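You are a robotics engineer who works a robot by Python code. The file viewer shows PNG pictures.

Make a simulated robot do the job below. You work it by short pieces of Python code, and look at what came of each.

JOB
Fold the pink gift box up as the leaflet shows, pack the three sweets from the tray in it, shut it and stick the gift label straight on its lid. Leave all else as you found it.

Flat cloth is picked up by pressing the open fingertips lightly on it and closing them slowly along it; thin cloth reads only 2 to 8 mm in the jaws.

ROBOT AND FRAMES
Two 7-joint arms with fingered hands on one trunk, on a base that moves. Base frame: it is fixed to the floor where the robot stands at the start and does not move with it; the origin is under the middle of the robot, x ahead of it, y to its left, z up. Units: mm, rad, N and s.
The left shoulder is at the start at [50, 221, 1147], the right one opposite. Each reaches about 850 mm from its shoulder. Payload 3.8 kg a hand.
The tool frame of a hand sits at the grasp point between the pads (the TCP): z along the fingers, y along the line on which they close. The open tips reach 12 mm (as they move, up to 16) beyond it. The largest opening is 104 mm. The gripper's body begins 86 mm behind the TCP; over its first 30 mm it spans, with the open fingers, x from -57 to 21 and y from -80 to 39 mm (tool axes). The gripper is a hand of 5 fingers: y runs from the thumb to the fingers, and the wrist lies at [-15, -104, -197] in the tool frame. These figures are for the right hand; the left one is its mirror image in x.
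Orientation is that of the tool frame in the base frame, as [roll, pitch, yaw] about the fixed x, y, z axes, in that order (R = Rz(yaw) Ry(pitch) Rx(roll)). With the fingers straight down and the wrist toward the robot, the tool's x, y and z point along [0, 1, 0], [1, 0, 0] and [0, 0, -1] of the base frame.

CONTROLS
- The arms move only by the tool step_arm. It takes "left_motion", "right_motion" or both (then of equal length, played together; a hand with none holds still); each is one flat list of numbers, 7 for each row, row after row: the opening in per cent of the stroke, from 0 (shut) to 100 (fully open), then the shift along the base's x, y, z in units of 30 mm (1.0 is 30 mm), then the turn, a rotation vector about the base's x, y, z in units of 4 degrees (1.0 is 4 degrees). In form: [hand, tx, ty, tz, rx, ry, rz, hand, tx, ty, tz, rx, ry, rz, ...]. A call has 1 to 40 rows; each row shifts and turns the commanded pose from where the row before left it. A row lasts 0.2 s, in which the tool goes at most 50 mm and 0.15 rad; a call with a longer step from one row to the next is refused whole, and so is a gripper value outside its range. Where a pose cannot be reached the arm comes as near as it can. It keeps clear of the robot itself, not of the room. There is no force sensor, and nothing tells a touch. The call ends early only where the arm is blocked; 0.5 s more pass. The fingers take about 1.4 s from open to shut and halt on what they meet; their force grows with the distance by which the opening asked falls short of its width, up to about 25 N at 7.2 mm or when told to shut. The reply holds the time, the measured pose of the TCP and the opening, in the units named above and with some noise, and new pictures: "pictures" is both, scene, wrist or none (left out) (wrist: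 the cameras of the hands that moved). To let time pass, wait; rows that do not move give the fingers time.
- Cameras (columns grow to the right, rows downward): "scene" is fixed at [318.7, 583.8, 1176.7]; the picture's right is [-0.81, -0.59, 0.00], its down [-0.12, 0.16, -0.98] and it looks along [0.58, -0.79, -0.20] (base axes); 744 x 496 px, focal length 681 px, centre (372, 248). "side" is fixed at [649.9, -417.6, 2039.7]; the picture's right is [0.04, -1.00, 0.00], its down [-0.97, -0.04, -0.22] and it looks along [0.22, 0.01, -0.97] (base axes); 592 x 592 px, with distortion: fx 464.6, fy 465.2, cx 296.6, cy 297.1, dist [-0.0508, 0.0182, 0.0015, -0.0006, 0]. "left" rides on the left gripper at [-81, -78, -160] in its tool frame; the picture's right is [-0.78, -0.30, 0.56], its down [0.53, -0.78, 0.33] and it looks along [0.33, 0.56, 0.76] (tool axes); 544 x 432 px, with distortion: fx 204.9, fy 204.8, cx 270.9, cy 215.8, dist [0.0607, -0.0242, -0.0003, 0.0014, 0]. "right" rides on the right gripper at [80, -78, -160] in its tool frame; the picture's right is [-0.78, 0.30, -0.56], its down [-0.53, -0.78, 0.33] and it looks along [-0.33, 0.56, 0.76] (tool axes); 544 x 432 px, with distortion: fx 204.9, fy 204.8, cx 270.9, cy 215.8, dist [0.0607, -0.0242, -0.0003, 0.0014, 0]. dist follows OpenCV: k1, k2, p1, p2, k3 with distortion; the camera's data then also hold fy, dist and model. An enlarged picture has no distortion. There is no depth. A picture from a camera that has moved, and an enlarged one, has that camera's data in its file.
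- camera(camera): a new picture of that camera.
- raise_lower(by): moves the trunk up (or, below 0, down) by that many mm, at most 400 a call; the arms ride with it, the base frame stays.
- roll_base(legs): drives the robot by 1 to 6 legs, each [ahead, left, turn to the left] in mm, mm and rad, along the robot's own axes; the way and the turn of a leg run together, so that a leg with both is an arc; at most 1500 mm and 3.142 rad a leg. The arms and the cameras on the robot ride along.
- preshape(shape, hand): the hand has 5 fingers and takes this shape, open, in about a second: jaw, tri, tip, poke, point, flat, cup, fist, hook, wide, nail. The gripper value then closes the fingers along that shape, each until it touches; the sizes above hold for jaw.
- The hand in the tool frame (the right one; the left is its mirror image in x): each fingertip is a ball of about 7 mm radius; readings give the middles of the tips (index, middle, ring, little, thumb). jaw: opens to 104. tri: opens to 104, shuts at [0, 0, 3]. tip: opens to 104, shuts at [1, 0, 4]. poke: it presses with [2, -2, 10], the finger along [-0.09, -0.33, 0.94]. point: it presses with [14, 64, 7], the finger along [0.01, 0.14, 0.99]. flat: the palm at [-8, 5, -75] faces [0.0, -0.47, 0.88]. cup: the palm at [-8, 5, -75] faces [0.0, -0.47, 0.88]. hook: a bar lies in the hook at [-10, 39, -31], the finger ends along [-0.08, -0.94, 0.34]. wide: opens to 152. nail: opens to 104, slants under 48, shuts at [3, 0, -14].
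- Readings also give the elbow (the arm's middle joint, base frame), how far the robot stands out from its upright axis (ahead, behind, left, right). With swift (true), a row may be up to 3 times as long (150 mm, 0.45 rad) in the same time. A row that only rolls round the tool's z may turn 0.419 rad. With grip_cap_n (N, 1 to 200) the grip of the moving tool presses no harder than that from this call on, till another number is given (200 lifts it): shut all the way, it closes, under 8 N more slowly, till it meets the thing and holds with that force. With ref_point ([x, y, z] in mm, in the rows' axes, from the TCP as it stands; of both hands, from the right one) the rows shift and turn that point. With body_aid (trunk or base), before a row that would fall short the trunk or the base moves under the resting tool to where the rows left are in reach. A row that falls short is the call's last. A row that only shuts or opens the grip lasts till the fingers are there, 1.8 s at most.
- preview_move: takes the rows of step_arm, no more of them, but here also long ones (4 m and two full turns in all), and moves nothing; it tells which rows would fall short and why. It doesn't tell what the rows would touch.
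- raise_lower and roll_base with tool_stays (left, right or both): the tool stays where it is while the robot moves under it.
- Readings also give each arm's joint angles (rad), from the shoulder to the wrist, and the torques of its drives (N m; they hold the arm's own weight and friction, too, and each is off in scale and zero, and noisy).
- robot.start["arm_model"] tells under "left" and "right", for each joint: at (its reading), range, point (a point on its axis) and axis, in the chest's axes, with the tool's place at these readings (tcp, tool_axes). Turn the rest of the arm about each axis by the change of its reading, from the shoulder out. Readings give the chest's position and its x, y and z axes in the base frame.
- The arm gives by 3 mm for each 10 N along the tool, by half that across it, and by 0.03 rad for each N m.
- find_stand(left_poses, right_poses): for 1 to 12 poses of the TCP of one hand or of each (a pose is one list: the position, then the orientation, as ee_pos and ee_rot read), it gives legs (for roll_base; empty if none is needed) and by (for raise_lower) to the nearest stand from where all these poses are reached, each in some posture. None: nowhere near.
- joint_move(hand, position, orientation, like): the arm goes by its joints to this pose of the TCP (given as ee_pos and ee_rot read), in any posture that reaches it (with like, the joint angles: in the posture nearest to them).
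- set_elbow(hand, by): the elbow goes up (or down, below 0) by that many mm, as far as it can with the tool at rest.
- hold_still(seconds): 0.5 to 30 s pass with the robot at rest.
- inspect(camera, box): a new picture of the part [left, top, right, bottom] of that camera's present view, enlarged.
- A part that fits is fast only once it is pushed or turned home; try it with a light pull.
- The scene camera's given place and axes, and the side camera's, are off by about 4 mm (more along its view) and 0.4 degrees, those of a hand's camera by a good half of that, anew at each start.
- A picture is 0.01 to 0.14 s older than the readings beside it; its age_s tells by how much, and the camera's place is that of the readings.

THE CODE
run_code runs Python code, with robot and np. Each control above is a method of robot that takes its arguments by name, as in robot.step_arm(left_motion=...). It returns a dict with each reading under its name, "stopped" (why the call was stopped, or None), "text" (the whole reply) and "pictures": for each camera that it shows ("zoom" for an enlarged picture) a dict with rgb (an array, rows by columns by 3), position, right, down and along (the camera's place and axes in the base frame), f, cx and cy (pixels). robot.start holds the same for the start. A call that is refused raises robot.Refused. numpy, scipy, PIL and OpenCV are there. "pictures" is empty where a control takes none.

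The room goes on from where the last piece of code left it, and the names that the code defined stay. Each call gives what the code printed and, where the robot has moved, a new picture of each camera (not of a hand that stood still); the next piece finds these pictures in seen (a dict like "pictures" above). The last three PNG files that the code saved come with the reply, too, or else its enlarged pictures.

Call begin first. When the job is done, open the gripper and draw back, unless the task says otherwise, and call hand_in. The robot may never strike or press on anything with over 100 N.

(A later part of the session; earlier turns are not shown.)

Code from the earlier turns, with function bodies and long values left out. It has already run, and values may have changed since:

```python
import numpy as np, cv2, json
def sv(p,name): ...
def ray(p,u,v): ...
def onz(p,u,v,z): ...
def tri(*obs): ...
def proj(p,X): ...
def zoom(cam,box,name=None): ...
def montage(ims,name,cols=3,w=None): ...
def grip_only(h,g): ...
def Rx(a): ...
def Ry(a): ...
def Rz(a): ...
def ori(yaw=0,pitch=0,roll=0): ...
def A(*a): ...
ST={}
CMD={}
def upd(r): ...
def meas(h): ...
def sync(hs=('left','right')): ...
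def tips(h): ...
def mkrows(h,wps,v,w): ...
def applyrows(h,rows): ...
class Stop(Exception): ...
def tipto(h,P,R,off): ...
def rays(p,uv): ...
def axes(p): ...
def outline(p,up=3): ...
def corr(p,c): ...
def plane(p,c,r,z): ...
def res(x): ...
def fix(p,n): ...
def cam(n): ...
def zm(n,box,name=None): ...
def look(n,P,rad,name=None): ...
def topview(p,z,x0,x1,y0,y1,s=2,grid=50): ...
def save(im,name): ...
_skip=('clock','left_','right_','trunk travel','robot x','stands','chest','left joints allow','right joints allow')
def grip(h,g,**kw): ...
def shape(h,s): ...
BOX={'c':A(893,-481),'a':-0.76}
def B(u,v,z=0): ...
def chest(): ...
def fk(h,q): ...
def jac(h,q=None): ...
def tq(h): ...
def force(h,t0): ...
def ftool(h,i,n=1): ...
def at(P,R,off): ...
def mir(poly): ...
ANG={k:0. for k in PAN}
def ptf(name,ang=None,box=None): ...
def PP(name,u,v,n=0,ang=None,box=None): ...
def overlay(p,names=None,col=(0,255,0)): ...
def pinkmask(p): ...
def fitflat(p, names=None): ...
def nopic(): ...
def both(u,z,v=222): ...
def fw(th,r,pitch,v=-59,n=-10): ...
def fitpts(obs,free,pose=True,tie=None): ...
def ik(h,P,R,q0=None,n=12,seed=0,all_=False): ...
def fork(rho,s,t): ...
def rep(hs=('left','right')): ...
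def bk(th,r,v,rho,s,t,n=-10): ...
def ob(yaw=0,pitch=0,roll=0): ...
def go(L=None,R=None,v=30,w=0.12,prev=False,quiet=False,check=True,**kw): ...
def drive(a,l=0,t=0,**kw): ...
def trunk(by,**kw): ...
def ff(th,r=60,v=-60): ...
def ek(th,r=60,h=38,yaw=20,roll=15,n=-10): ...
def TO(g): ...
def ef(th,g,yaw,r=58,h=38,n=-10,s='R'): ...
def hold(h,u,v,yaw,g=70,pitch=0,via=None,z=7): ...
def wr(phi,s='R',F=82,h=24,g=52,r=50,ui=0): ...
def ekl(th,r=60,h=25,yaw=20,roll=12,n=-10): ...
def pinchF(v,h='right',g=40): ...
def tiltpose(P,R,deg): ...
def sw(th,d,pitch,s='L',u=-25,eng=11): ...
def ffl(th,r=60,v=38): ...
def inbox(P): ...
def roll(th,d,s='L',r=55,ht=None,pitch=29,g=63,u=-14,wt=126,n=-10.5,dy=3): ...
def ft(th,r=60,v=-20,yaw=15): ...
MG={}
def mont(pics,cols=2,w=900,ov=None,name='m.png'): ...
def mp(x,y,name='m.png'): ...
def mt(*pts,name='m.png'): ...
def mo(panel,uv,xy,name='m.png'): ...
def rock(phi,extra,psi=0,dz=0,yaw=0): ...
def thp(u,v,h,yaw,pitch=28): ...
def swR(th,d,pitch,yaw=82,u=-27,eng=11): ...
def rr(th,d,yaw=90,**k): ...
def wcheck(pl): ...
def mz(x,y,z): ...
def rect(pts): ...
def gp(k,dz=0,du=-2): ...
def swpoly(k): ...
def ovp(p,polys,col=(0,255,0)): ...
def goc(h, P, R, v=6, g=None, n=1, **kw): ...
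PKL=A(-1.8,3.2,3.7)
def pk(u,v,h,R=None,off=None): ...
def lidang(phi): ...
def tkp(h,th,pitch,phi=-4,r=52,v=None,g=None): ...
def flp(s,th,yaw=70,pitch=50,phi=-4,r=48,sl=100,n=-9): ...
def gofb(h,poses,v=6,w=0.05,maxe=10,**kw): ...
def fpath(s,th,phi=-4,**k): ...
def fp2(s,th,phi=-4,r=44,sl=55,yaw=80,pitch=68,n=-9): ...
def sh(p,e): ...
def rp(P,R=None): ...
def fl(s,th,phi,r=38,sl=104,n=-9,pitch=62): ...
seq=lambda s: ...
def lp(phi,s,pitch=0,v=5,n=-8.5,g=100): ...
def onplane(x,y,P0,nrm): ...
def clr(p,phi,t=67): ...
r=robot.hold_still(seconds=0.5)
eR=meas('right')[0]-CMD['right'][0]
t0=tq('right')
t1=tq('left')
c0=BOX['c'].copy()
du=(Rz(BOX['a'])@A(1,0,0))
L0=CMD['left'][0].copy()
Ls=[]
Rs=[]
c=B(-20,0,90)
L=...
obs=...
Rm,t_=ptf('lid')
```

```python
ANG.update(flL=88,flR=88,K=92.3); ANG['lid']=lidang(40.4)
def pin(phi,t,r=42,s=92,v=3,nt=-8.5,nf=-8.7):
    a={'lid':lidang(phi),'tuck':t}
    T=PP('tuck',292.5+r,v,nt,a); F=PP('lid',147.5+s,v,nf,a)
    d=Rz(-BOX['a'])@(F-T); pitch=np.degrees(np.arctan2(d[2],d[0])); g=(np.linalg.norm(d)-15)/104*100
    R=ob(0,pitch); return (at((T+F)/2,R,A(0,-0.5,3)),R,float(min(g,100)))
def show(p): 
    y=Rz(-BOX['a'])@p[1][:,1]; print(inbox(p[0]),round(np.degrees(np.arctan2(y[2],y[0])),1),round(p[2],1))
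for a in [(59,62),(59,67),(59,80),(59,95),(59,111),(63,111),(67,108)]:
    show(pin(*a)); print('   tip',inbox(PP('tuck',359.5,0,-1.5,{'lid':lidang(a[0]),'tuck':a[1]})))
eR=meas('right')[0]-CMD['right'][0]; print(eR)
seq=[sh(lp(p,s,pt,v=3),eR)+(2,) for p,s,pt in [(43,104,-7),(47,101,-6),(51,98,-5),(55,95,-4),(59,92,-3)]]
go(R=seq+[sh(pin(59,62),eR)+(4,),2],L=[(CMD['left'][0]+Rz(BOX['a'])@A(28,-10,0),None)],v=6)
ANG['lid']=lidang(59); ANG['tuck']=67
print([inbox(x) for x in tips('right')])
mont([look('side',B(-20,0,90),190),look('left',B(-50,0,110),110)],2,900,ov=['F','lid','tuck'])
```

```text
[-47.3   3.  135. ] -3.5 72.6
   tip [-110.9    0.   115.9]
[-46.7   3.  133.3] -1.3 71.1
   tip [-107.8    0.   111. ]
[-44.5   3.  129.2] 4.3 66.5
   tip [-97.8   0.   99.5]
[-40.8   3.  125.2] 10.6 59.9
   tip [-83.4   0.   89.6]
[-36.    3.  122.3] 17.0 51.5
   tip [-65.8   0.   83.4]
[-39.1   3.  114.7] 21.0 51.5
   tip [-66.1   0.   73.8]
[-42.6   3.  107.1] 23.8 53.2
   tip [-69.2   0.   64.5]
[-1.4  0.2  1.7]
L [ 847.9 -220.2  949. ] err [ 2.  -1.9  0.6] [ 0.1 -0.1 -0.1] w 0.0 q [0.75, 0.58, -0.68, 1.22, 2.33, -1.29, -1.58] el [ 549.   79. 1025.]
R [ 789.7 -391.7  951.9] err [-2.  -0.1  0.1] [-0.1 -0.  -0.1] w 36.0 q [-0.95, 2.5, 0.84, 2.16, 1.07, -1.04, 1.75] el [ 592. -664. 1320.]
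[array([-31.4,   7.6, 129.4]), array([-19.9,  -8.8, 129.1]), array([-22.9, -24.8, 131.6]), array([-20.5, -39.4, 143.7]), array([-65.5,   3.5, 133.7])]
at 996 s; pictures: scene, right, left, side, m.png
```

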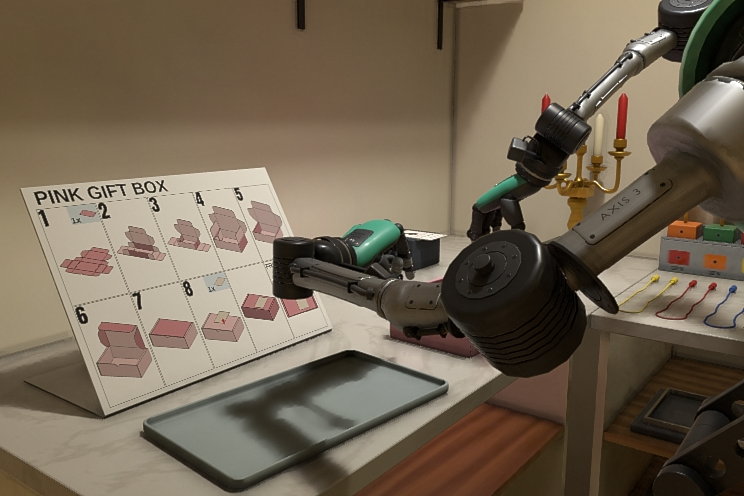

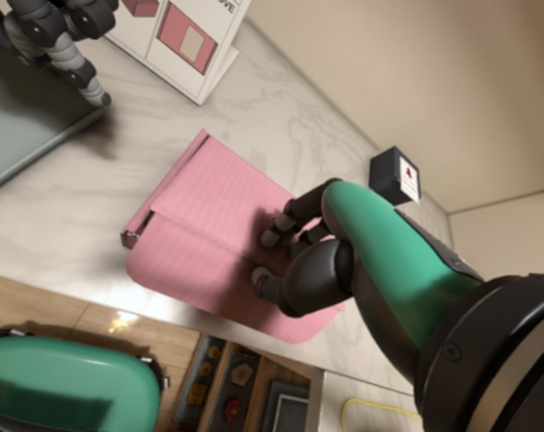

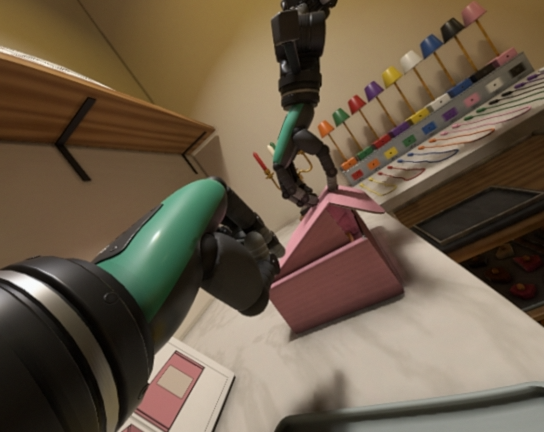

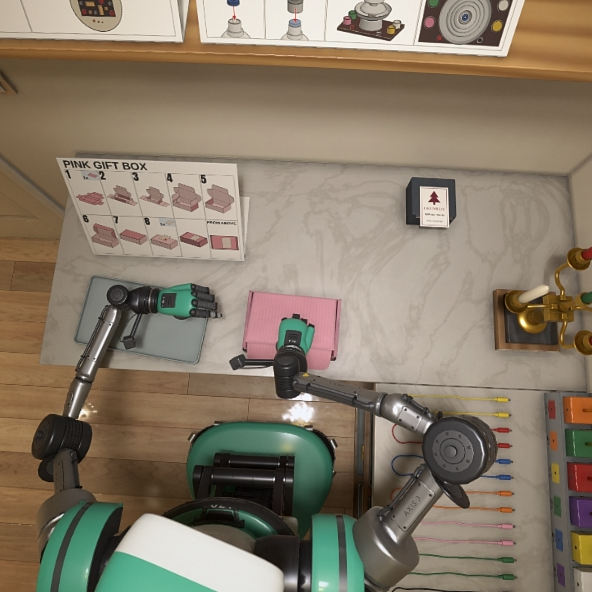

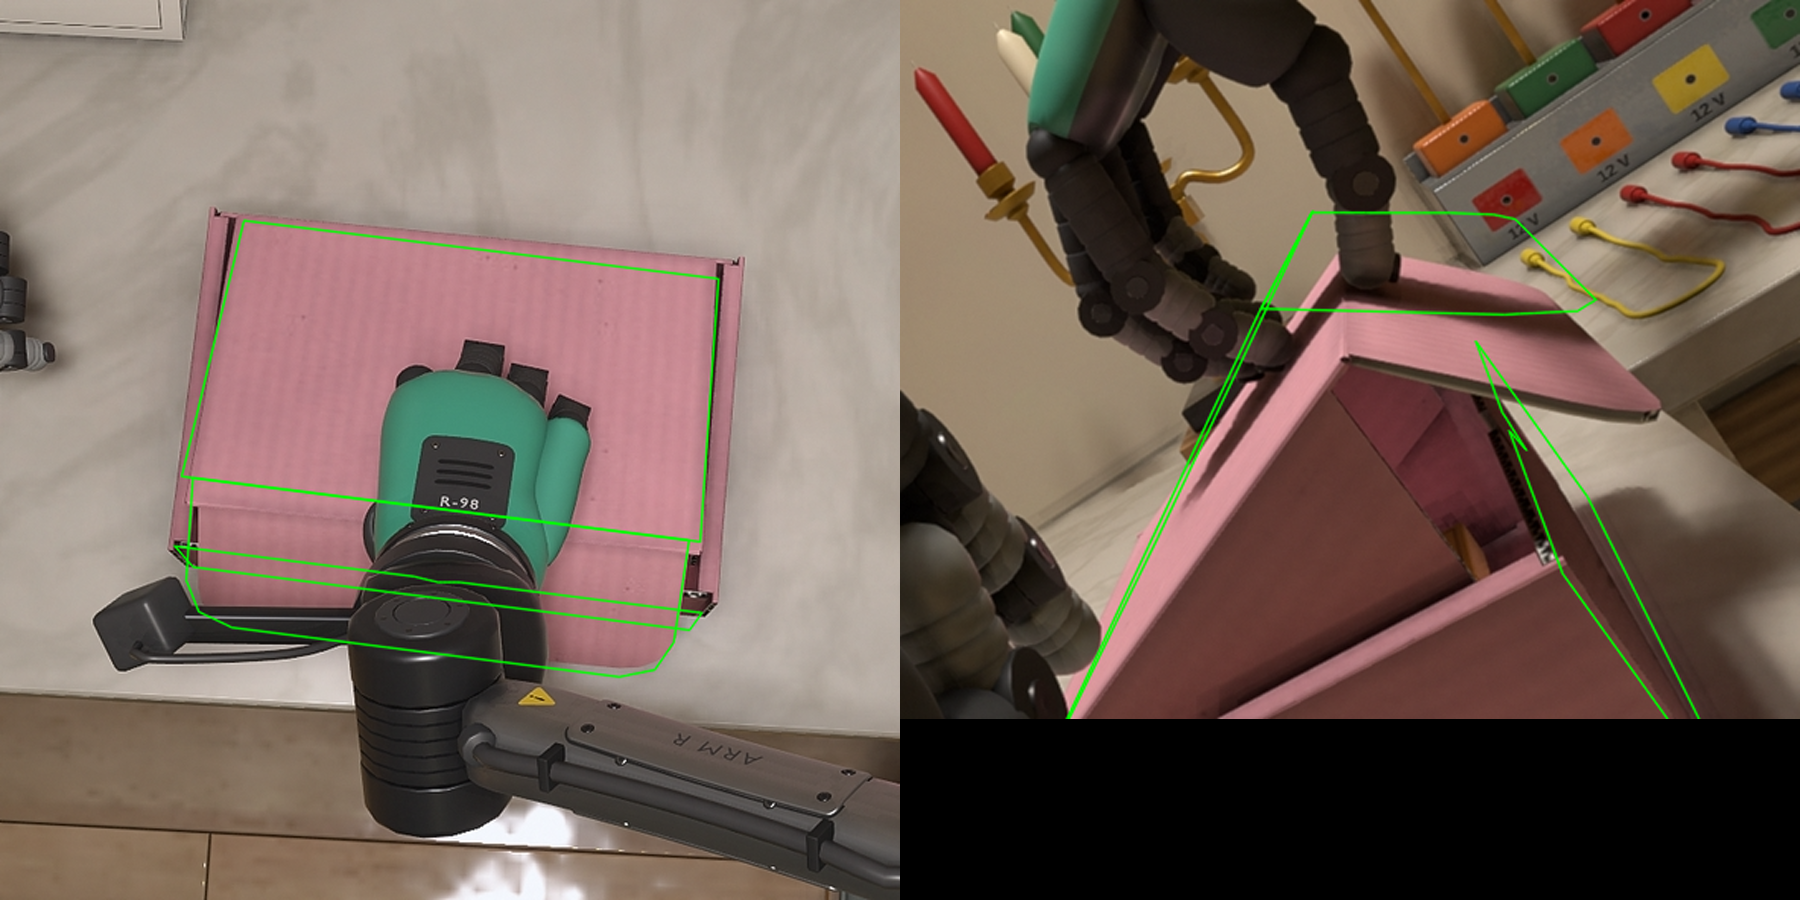

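```python
go(R=[(CMD['right'][0]+A(0,0,12),None,100,4),2,(B(-35,3,215),ob(0,0),100),2],v=8)
mont([look('side',B(-20,0,90),190),look('left',B(-20,0,100),140)],2,900,ov=['F'])
```

```text
R [ 801.1 -392.  1033.2] err [-1.5  0.5 -0.3] [-0.   0.3 -0. ] w 94.5 q [-0.78, 2.46, 0.91, 2.17, 1.24, -1.09, 1.63] el [ 566. -674. 1350.]
at 1001 s; pictures: scene, right, side, m.png
```

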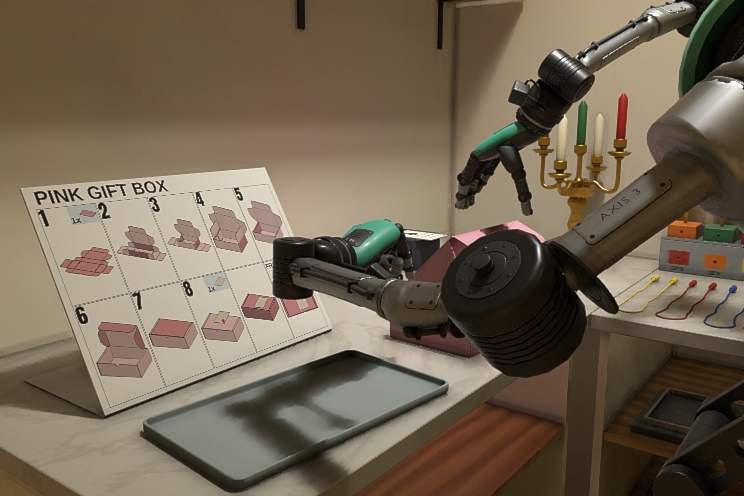

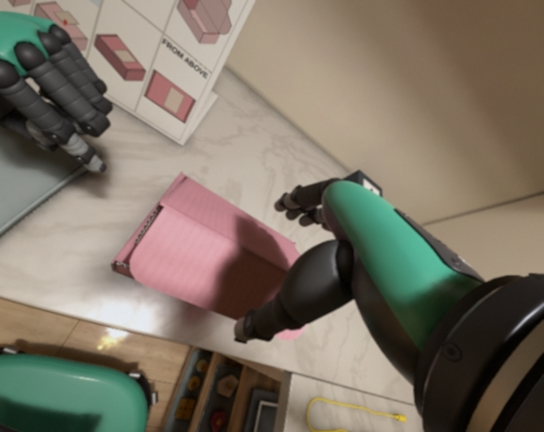

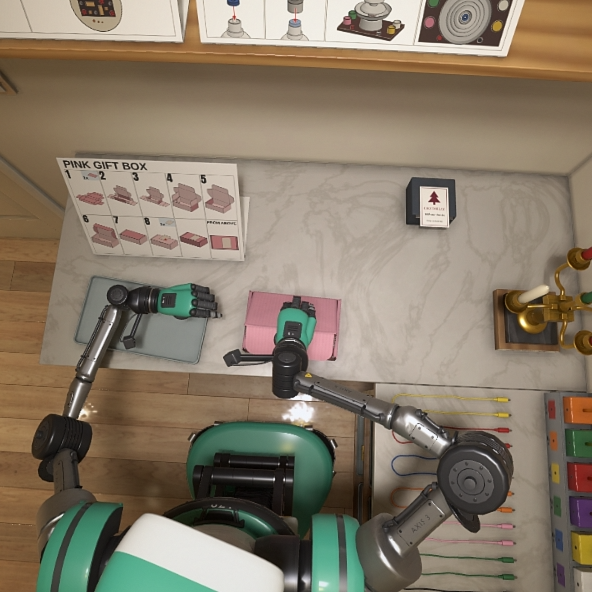

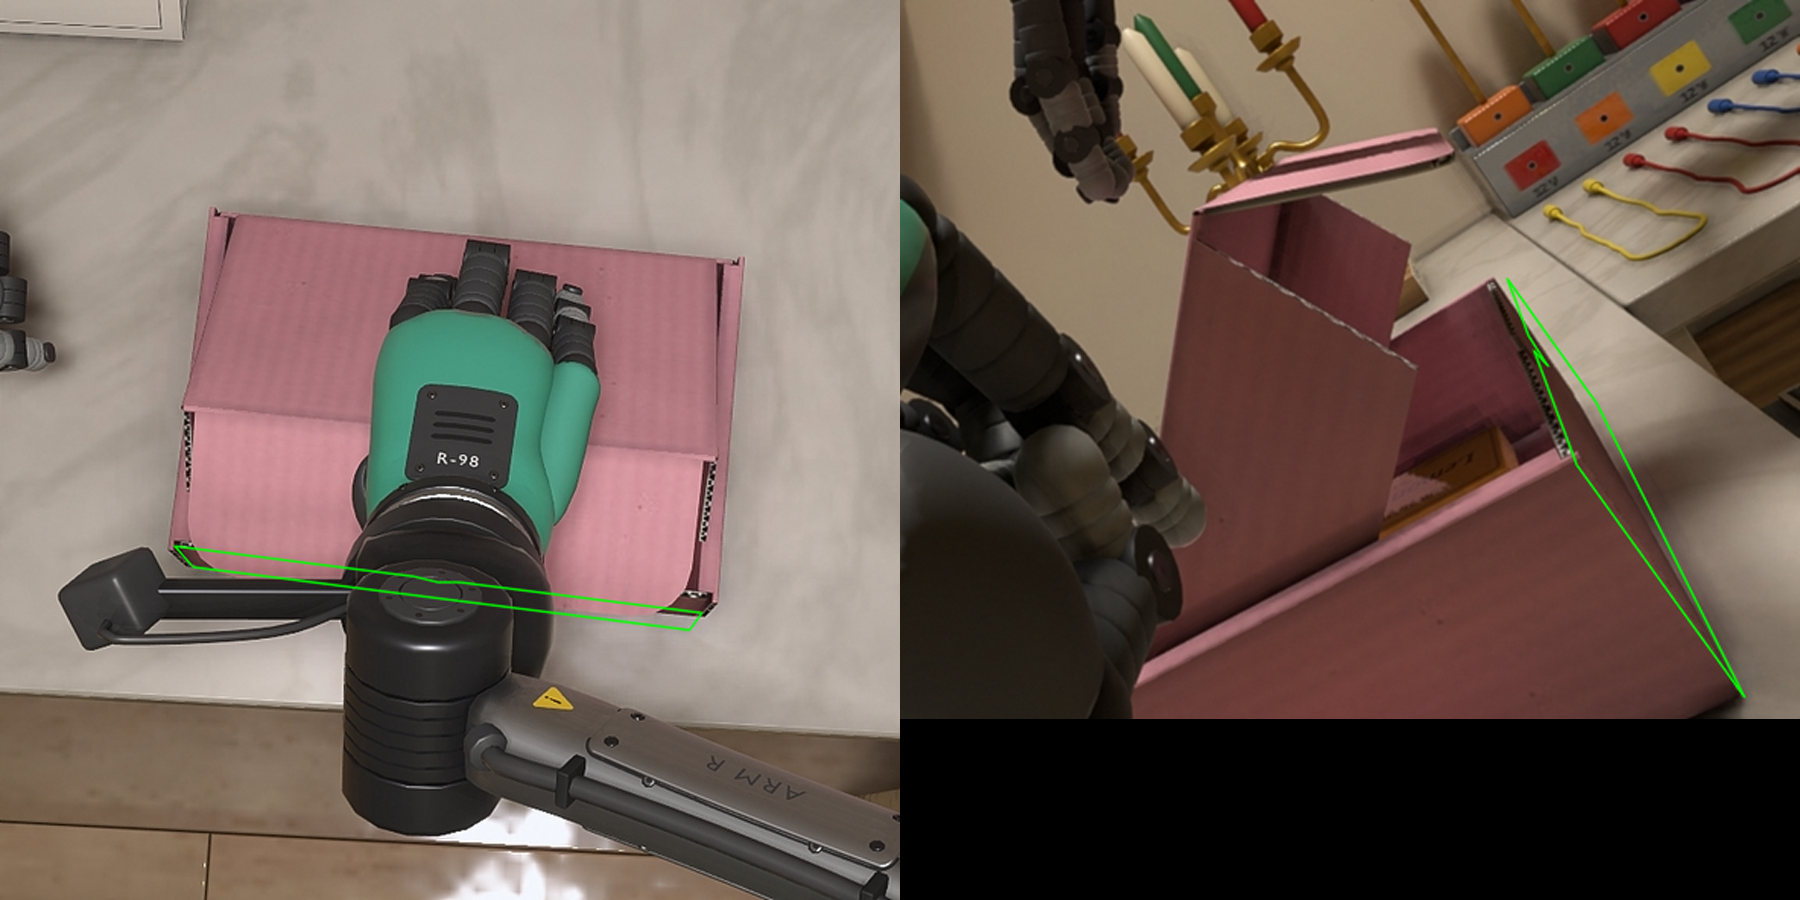

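```python
obs=[mo('lid',(292.5,104.5),(184,407)),mo('lid',(292.5,-104.5),(715,458)),mo('F',(-147,-113),(708,596)),mo('F',(-147,113),(176,545)),mo('base',(-74.5,-116),(704,616)),mo('oL',(75.5,188),(213,208)),mo('oR',(75.5,-188),(742,258)),
mo('F',(-147,113),(1565,454)),mo('F',(-147,-113),(1491,284)),mo('base',(-74.5,116),(1743,696)),mo('lid',(292.5,104.5),(1197,211)),mo('tuck',(359.5,-80),(1437,130)),mo('tuck',(359.5,80),(1452,157)),mo('lid',(147.5,104.5),(237,215)),mo('lid',(147.5,-104.5),(716,260))]
fitpts(obs,['lid','tuck','F','K'])
print(inbox(PP('lid',147.5,0)),inbox(PP('F',-147,50)))
go(R=[(None,None,100),3,(None,None,55),6])
print(ST['right_fingertips'])
mont([look('side',B(-20,0,90),190),look('left',B(-20,0,160),140)],2,900,ov=['F','lid','tuck'])
```

```text
box [ 840.8 -398.7] -3.3 {'lid': 43.0, 'tuck': 68.8, 'F': 91.4, 'K': 91.6} res [0.2 0.4 0.2 1.7 0.7 0.6 0.3 3.1 1.8 1.1 1.8 0.8 1.  1.3 0.8]
[72.4  0.  74.5] [-72.8  50.   74. ]
R [ 801.  -392.  1032.8] err [-1.6  0.5 -0.7] [-0.   0.3 -0. ] w 57.1 q [-0.78, 2.46, 0.91, 2.17, 1.24, -1.09, 1.63] el [ 566. -674. 1350.]
[[6.6, 35.1, 3.9], [-10.8, 35.8, 4.5], [-26.6, 37.0, 0.6], [-42.9, 37.4, -11.8], [-0.4, -36.1, 2.8]]
at 1006 s; pictures: scene, right, side, m.png
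```

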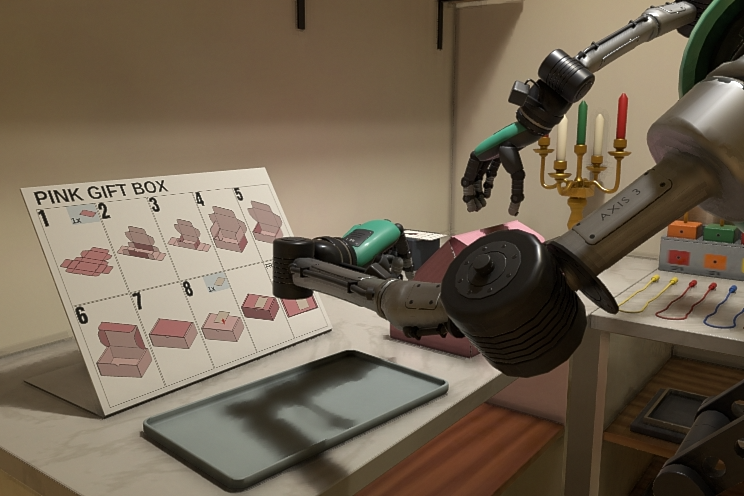

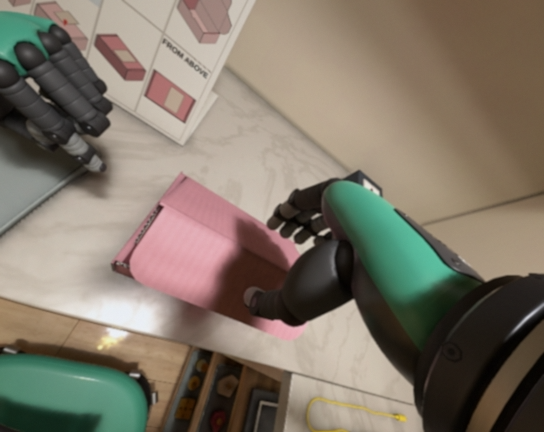

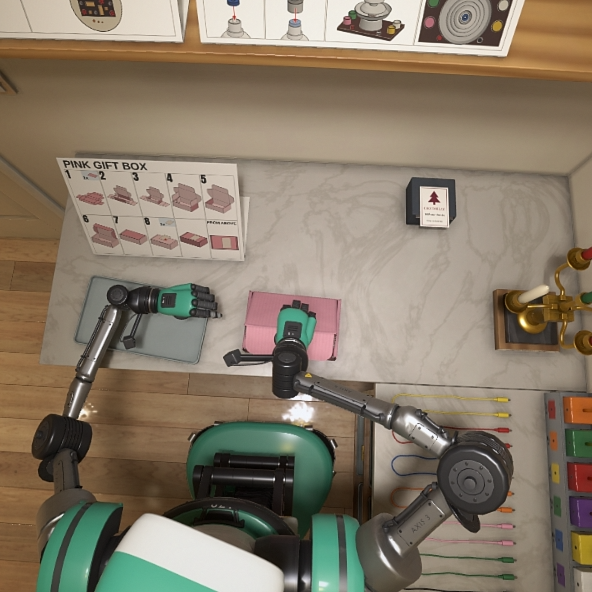

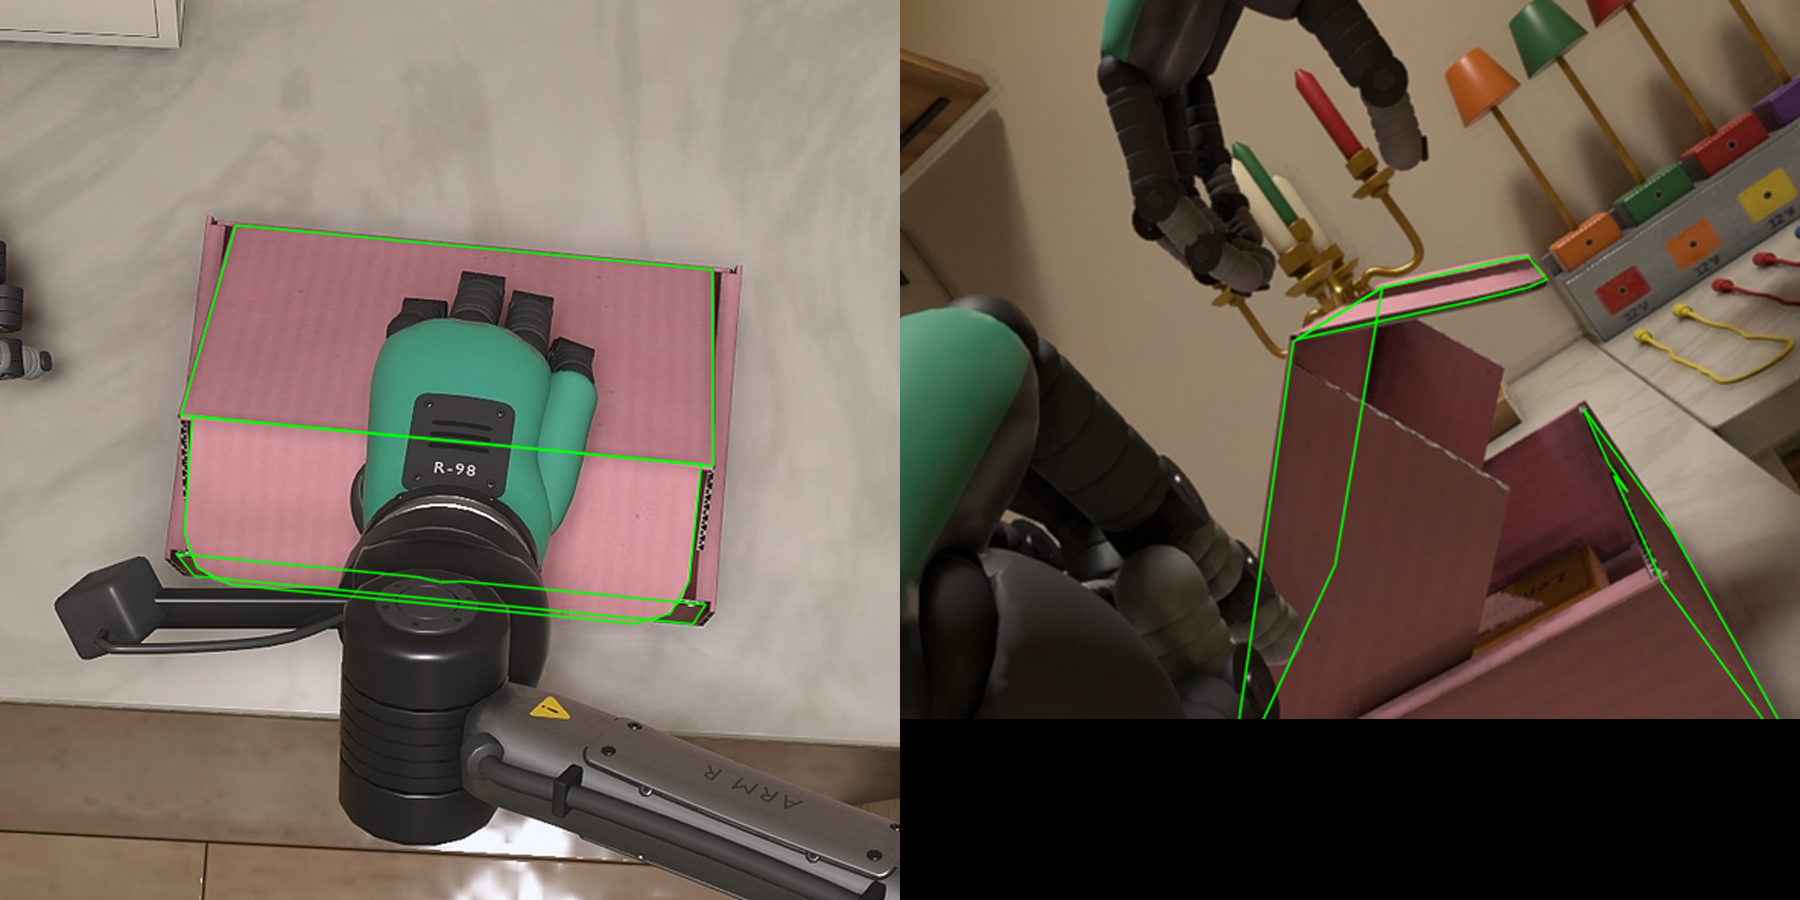

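```python
drive(-50)
def ll(phi,s=60,v=5,n=-8.5,yaw=-92,pitch=22):
    R=ob(yaw,pitch); return (at(PP('lid',147.5+s,v,n,{'lid':lidang(phi)}),R,PKL),R)
def th(phi,t,r=43,pitch=42,v=0,n=-8.5,yaw=0):
    R=ob(yaw,pitch); return (at(PP('tuck',292.5+r,v,n,{'lid':lidang(phi),'tuck':t}),R,A(-0.4,-36.1,2.8)),R)
for a in [(58,69),(58,90),(58,111),(66,108)]:
    p=th(*a); Rm,t_=ptf('lid',{'lid':lidang(a[0])})
    print(a,inbox(p[0]),[(Rm.T@(p[0]+p[1]@A(*x)-t_)-A(147.5,0,0)).round() for x in ([0,35.5,4.2],[0,50,-10])])
Lp=[(B(20,150,200),ob(-90,35)),ll(45,n=-45),ll(45,n=-14)]
Rp_=[(B(-110,0,215),ob(0,25)),th(58,69,n=-45),th(58,69),th(58,90),th(58,111),th(66,108)]
go(L=Lp+[ll(58),ll(66),ll(88)],R=Rp_,prev=True)
nopic()
```

```text
None [285.5, -285.0, -0.004]
(58, 69) [-65.    0.4 158.5] [array([147.,   0., -31.]), array([157.,   0., -49.])]
(58, 90) [-55.6   0.4 145.6] [array([132.,   0., -25.]), array([142.,   0., -43.])]
(58, 111) [-42.1   0.4 137. ] [array([116.,   0., -25.]), array([126.,   0., -43.])]
(66, 108) [-48.    0.4 117.8] [array([109.,   0., -21.]), array([116.,   0., -40.])]
15 rows: left hand would fall short: row 9, 10 (row 9: the arm is stretched; short by 5.0 mm and 0.0 rad; another posture of the arm reaches the last pose; with body_aid the robot looks for a place from which the rows are in reach)
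right hand would fall short: row 9, 10, 11, 12 (row 9: joint 1, 2 at its end (1 is at the shoulder); short by 9.0 mm and 0.0 rad; another posture of the arm reaches the last pose; with body_aid the robot looks for a place from which the rows are in reach)
at 1008 s; pictures: scene, right, left, side, a.png
```

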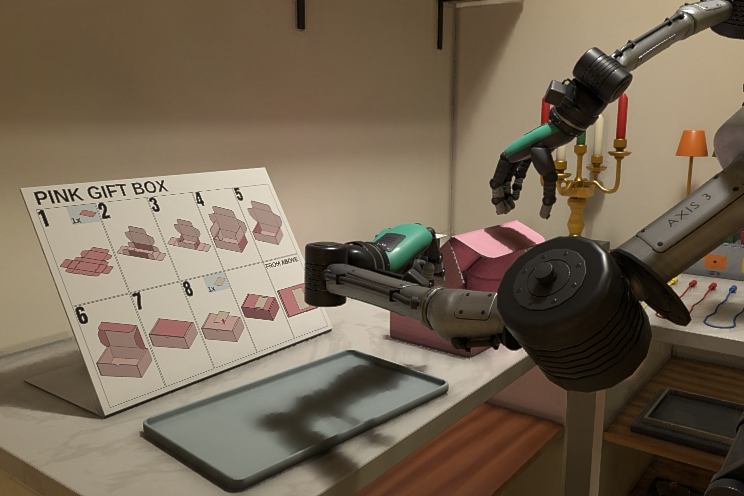

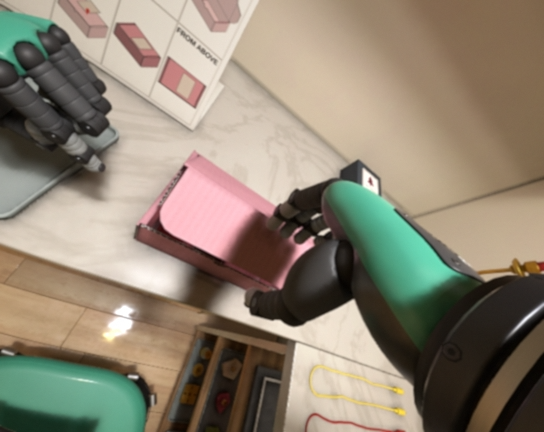

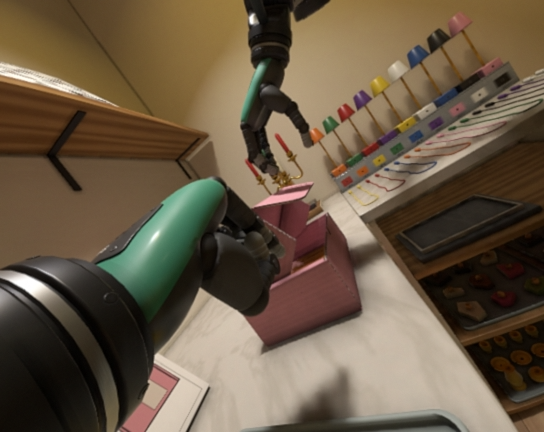

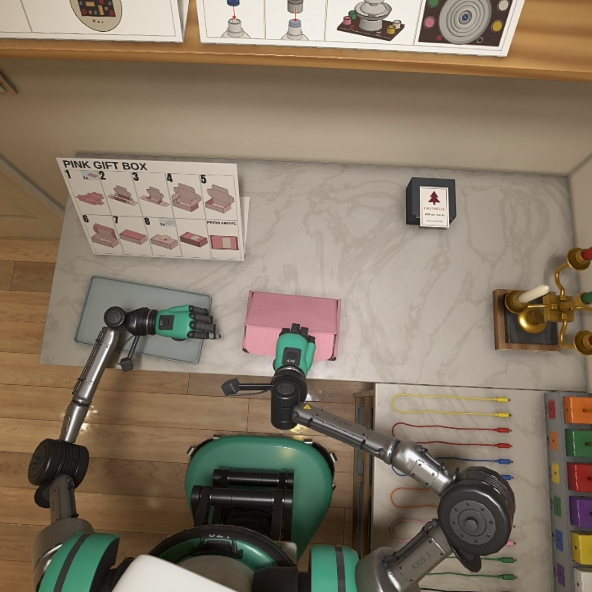

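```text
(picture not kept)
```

```python
go(R=[(B(-115,0,225),ob(10,33))],v=20)
drive(25)
r=upd(robot.set_elbow(hand='right',by=-400)); print(r['stopped'],[l for l in r['text'].split('\n') if not l.startswith(_skip)]); sync(); rep(['right'])
for yaw in (0,15):
  for pitch in (35,42):
    print(yaw,pitch); go(R=[th(58,69,n=-45,yaw=yaw,pitch=pitch)]+[th(*a,yaw=yaw,pitch=pitch) for a in [(58,69),(58,90),(58,111),(66,108)]],prev=True)
go(L=[(B(20,150,200),ob(-85,35)),ll(45,n=-45,yaw=-88),ll(45,n=-14,yaw=-88),ll(58,yaw=-88),ll(66,yaw=-88),ll(88,yaw=-88)],prev=True)
nopic()
```

```text
PREVIEW 6 rows, chunk 0 right hand would fall short: row 6 (row 6: joint 4 at its end (1 is at the shoulder); short by 5.0 mm and 0.105 rad; the last pose is in reach with the trunk moved by 50.0 mm; with body_aid the robot looks for a place from which the rows are in reach)
Traceback (most recent call last):
  File "code177", line 1, in <module>
    go(R=[(B(-115,0,225),ob(10,33))],v=20)
    ~~^^^^^^^^^^^^^^^^^^^^^^^^^^^^^^^^^^^^
  File "code46", line 13, in go
    if 'every row is in reach' not in t: print('PREVIEW',n,'rows, chunk',i,t); raise Stop('preview')
                                                                               ^^^^^^^^^^^^^^^^^^^^^
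Stop: preview
at 1008 s; pictures: scene, side
```

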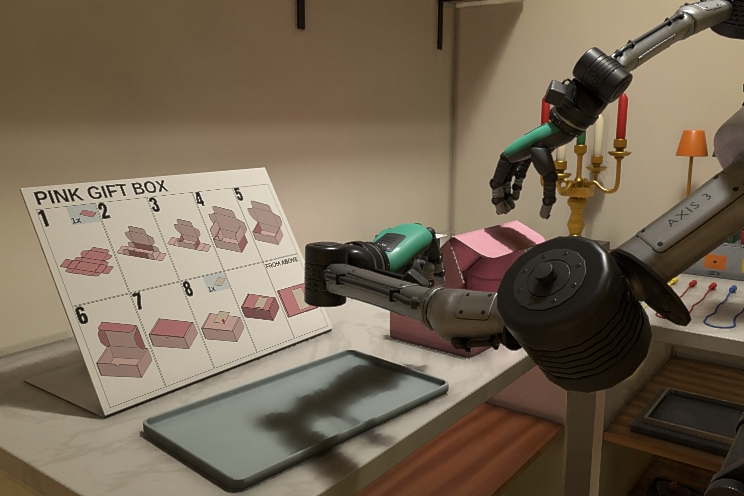

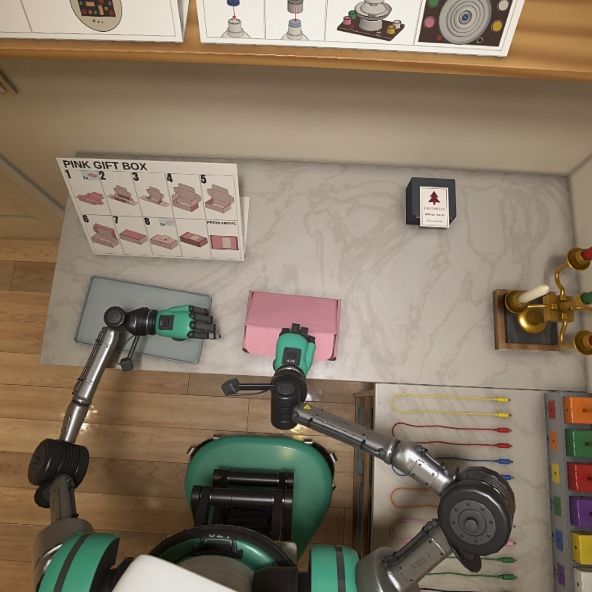

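```python
print(ST['chest position'])
for yaw in (-20,-10,0):
  for pitch in (28,35,42):
    print('R',yaw,pitch,end=' '); go(R=[(B(-80,0,205),ob(yaw,pitch-12)),th(58,69,n=-25,yaw=yaw,pitch=pitch)]+[th(*a,yaw=yaw,pitch=pitch) for a in [(58,69),(58,90),(58,111),(66,108)]],prev=True)
for yaw,v in ((-85,20),(-78,10),(-70,5)):
    print('L',yaw,end=' '); go(L=[(B(-10,150,200),ob(yaw,35)),ll(45,n=-45,yaw=yaw,v=v),ll(45,n=-14,yaw=yaw,v=v),ll(58,yaw=yaw,v=v),ll(66,yaw=yaw,v=v),ll(88,yaw=yaw,v=v)],prev=True)
nopic()
```

```text
[282.0, -286.4, 1212.9]
R -20 28 10 rows: right hand would fall short: row 6, 7, 8, 9, 10 (row 6: joint 1, 2 at its end (1 is at the shoulder); short by 20.0 mm and 0.105 rad; another posture of the arm reaches the last pose; with body_aid the robot looks for a place from which the rows are in reach)
R -20 35 11 rows: right hand would fall short: row 6, 7, 8, 9, 10, 11 (row 6: joint 1, 2 at its end (1 is at the shoulder); short by 17.0 mm and 0.087 rad; another posture of the arm reaches the last pose; with body_aid the robot looks for a place from which the rows are in reach)
R -20 42 12 rows: right hand would fall short: row 6, 7, 8, 9, 10, 11, 12 (row 6: joint 1, 2 at its end (1 is at the shoulder); short by 2.0 mm and 0.07 rad; another posture of the arm reaches the last pose; with body_aid the robot looks for a place from which the rows are in reach)
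R -10 28 9 rows: right hand would fall short: row 7, 8, 9 (row 7: joint 1, 2 at its end (1 is at the shoulder); short by 16.0 mm and 0.0 rad; another posture of the arm reaches the last pose; with body_aid the robot looks for a place from which the rows are in reach)
R -10 35 10 rows: right hand would fall short: row 6, 7, 8, 9, 10 (row 6: joint 1, 2 at its end (1 is at the shoulder); short by 6.0 mm and 0.035 rad; another posture of the arm reaches the last pose; with body_aid the robot looks for a place from which the rows are in reach)
R -10 42 11 rows: right hand would fall short: row 7, 8, 9, 10, 11 (row 7: joint 1, 2 at its end (1 is at the shoulder); short by 18.0 mm and 0.105 rad; another posture of the arm reaches the last pose; with body_aid the robot looks for a place from which the rows are in reach)
R 0 28 9 rows: right hand would fall short: row 9 (row 9: joint 1, 2 at its end (1 is at the shoulder); short by 7.0 mm and 0.0 rad; another posture of the arm reaches the last pose; with body_aid the robot looks for a place from which the rows are in reach)
R 0 35 10 rows: right hand would fall short: row 9, 10 (row 9: joint 1, 2 at its end (1 is at the shoulder); short by 9.0 mm and 0.0 rad; another posture of the arm reaches the last pose; with body_aid the robot looks for a place from which the rows are in reach)
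R 0 42 11 rows: right hand would fall short: row 8, 9, 10, 11 (row 8: joint 1, 2 at its end (1 is at the shoulder); short by 9.0 mm and 0.0 rad; another posture of the arm reaches the last pose; with body_aid the robot looks for a place from which the rows are in reach)
L -85 14 rows: every row is in reach
L -78 14 rows: every row is in reach
L -70 15 rows: every row is in reach
at 1008 s; pictures: scene, side, a.png
```

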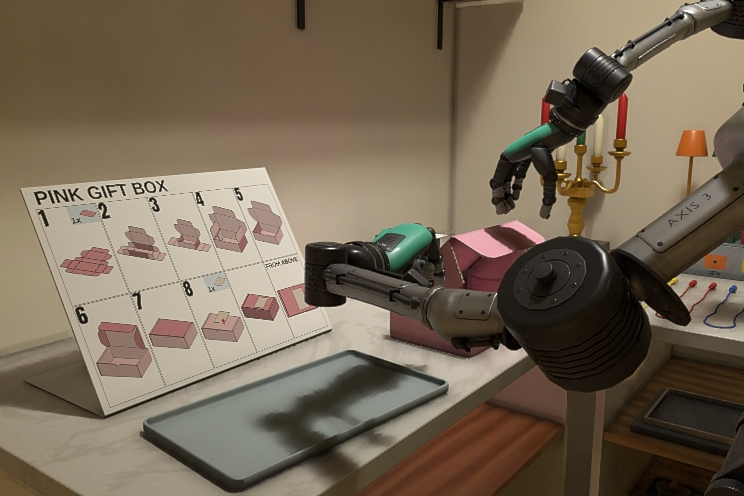

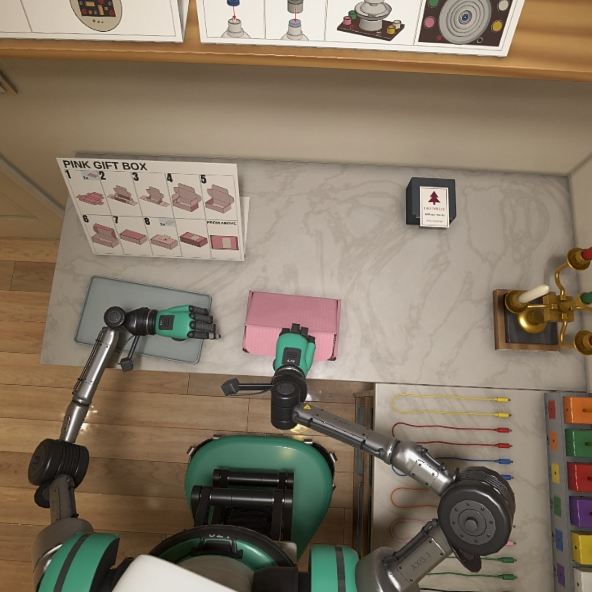

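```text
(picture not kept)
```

```python
go(R=[(B(-75,0,215),ob(0,28))],v=20)
r=upd(robot.set_elbow(hand='right',by=-300)); print(r['stopped'],[l for l in r['text'].split('\n') if not l.startswith(_skip)]); sync(['right']); rep(['right'])
for yaw in (-10,0,10):
  for pitch in (35,42):
    print('R',yaw,pitch,end=' '); go(R=[th(58,69,n=-25,yaw=yaw,pitch=pitch)]+[th(*a,yaw=yaw,pitch=pitch) for a in [(58,69),(58,90),(58,111),(66,108)]],prev=True)
nopic()
```

```text
R [ 765.1 -392.6 1034.8] err [-0.9  1.8  1.3] [ 0.1  0.  -0.1] w 57.2 q [-0.89, 2.46, 0.83, 2.39, 0.47, -1.34, 2.08] el [ 527. -676. 1331.]
None ['right hand out of reach, approached as far as the arm can: row 1']
R [ 765.  -392.5 1034.9] err [0. 0. 0.] [0. 0. 0.] w 57.2 q [-1.14, 2.32, 1.07, 2.39, 0.4, -1.43, 1.88] el [ 529. -704. 1274.]
R -10 35 6 rows: right hand would fall short: row 2, 3, 4, 5, 6 (row 2: joint 1, 2 at its end (1 is at the shoulder); short by 5.0 mm and 0.017 rad; another posture of the arm reaches the last pose; with body_aid the robot looks for a place from which the rows are in reach)
R -10 42 7 rows: right hand would fall short: row 3, 4, 5, 6, 7 (row 3: joint 1, 2 at its end (1 is at the shoulder); short by 13.0 mm and 0.087 rad; another posture of the arm reaches the last pose; with body_aid the robot looks for a place from which the rows are in reach)
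R 0 35 6 rows: right hand would fall short: row 5, 6 (row 5: joint 1, 2 at its end (1 is at the shoulder); short by 9.0 mm and 0.0 rad; another posture of the arm reaches the last pose; with body_aid the robot looks for a place from which the rows are in reach)
R 0 42 7 rows: right hand would fall short: row 4, 5, 6, 7 (row 4: joint 1, 2 at its end (1 is at the shoulder); short by 8.0 mm and 0.0 rad; another posture of the arm reaches the last pose; with body_aid the robot looks for a place from which the rows are in reach)
R 10 35 6 rows: every row is in reach
R 10 42 7 rows: right hand would fall short: row 7 (row 7: joint 1, 2 at its end (1 is at the shoulder); short by 12.0 mm and 0.0 rad; another posture of the arm reaches the last pose; with body_aid the robot looks for a place from which the rows are in reach)
at 1010 s; pictures: scene, right, side, a.png
```

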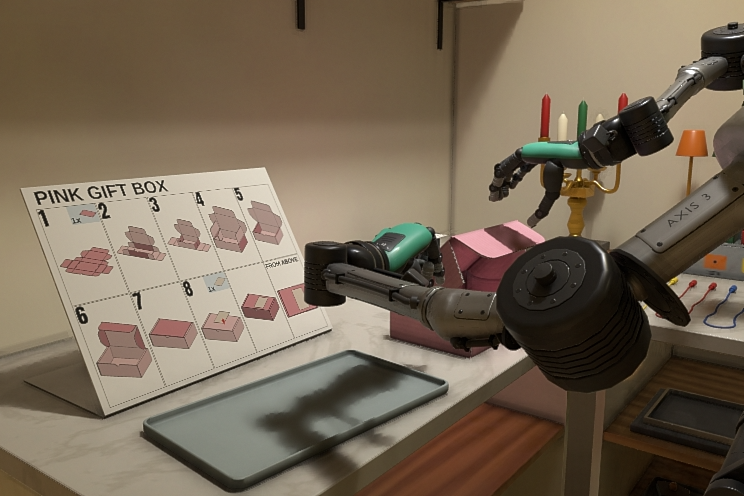

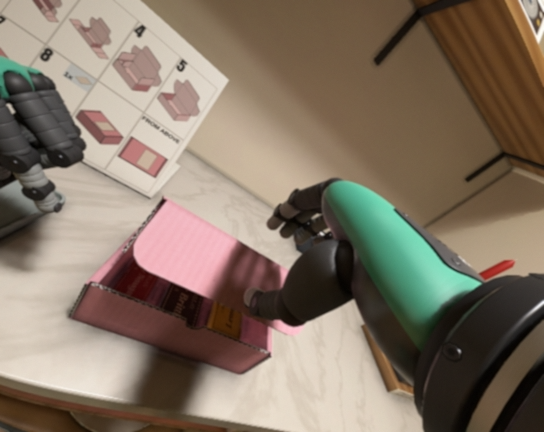

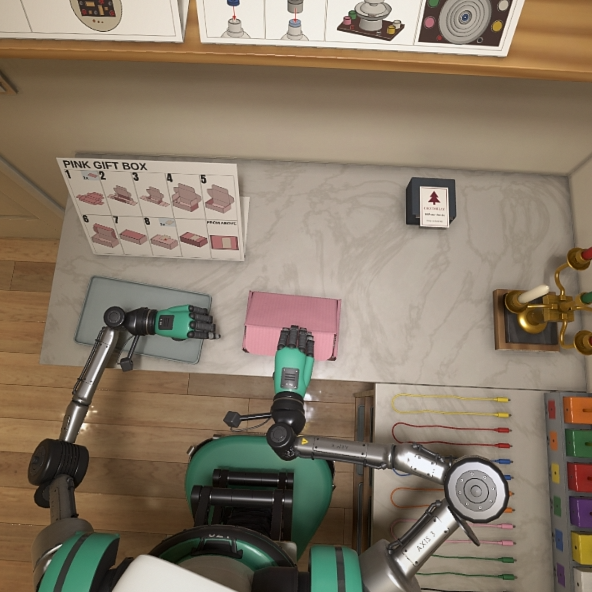

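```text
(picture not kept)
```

```python
TY=dict(yaw=15,pitch=35)
go(R=[th(58,69,n=-25,**TY)]+[th(*a,**TY) for a in [(58,69),(58,90),(58,111),(68,106)]],prev=True)
LY=dict(yaw=-85,v=18)
go(L=[(B(-10,160,205),ob(-85,35)),ll(45,n=-50,**LY)],v=22,quiet=True)
go(L=[ll(45,n=-16,**LY),1],v=10,quiet=True)
eL=meas('left')[0]-CMD['left'][0]; print(eL); t1=tq('left')
go(L=[sh(ll(p,**LY),eL)+(None,2) for p in (45,49,53,56,59)]+[1],v=5); print(force('left',t1),ST['left_fingertips'][0])
ANG['lid']=lidang(58)
mont([look('side',B(-20,0,90),190),look('scene',B(-20,0,100),150),look('left',B(-40,0,100),130),look('right',B(-40,0,100),130)],2,900,ov=['F','lid','tuck'])
```

```text
7 rows: every row is in reach
[-1.5 -0.4  0.1]
L [ 868.3 -375.9  934.4] err [-2.1  1.5  1.1] [-0.3 -0.1 -0.2] w 0.0 q [1.2, 0.16, -1.07, 0.85, 1.91, -1.06, -1.23] el [ 592.  -47. 1093.]
[ 1.6 -0.1  2.4] [-2.5, 2.0, 2.3]
at 1017 s; pictures: scene, left, side, m.png
```

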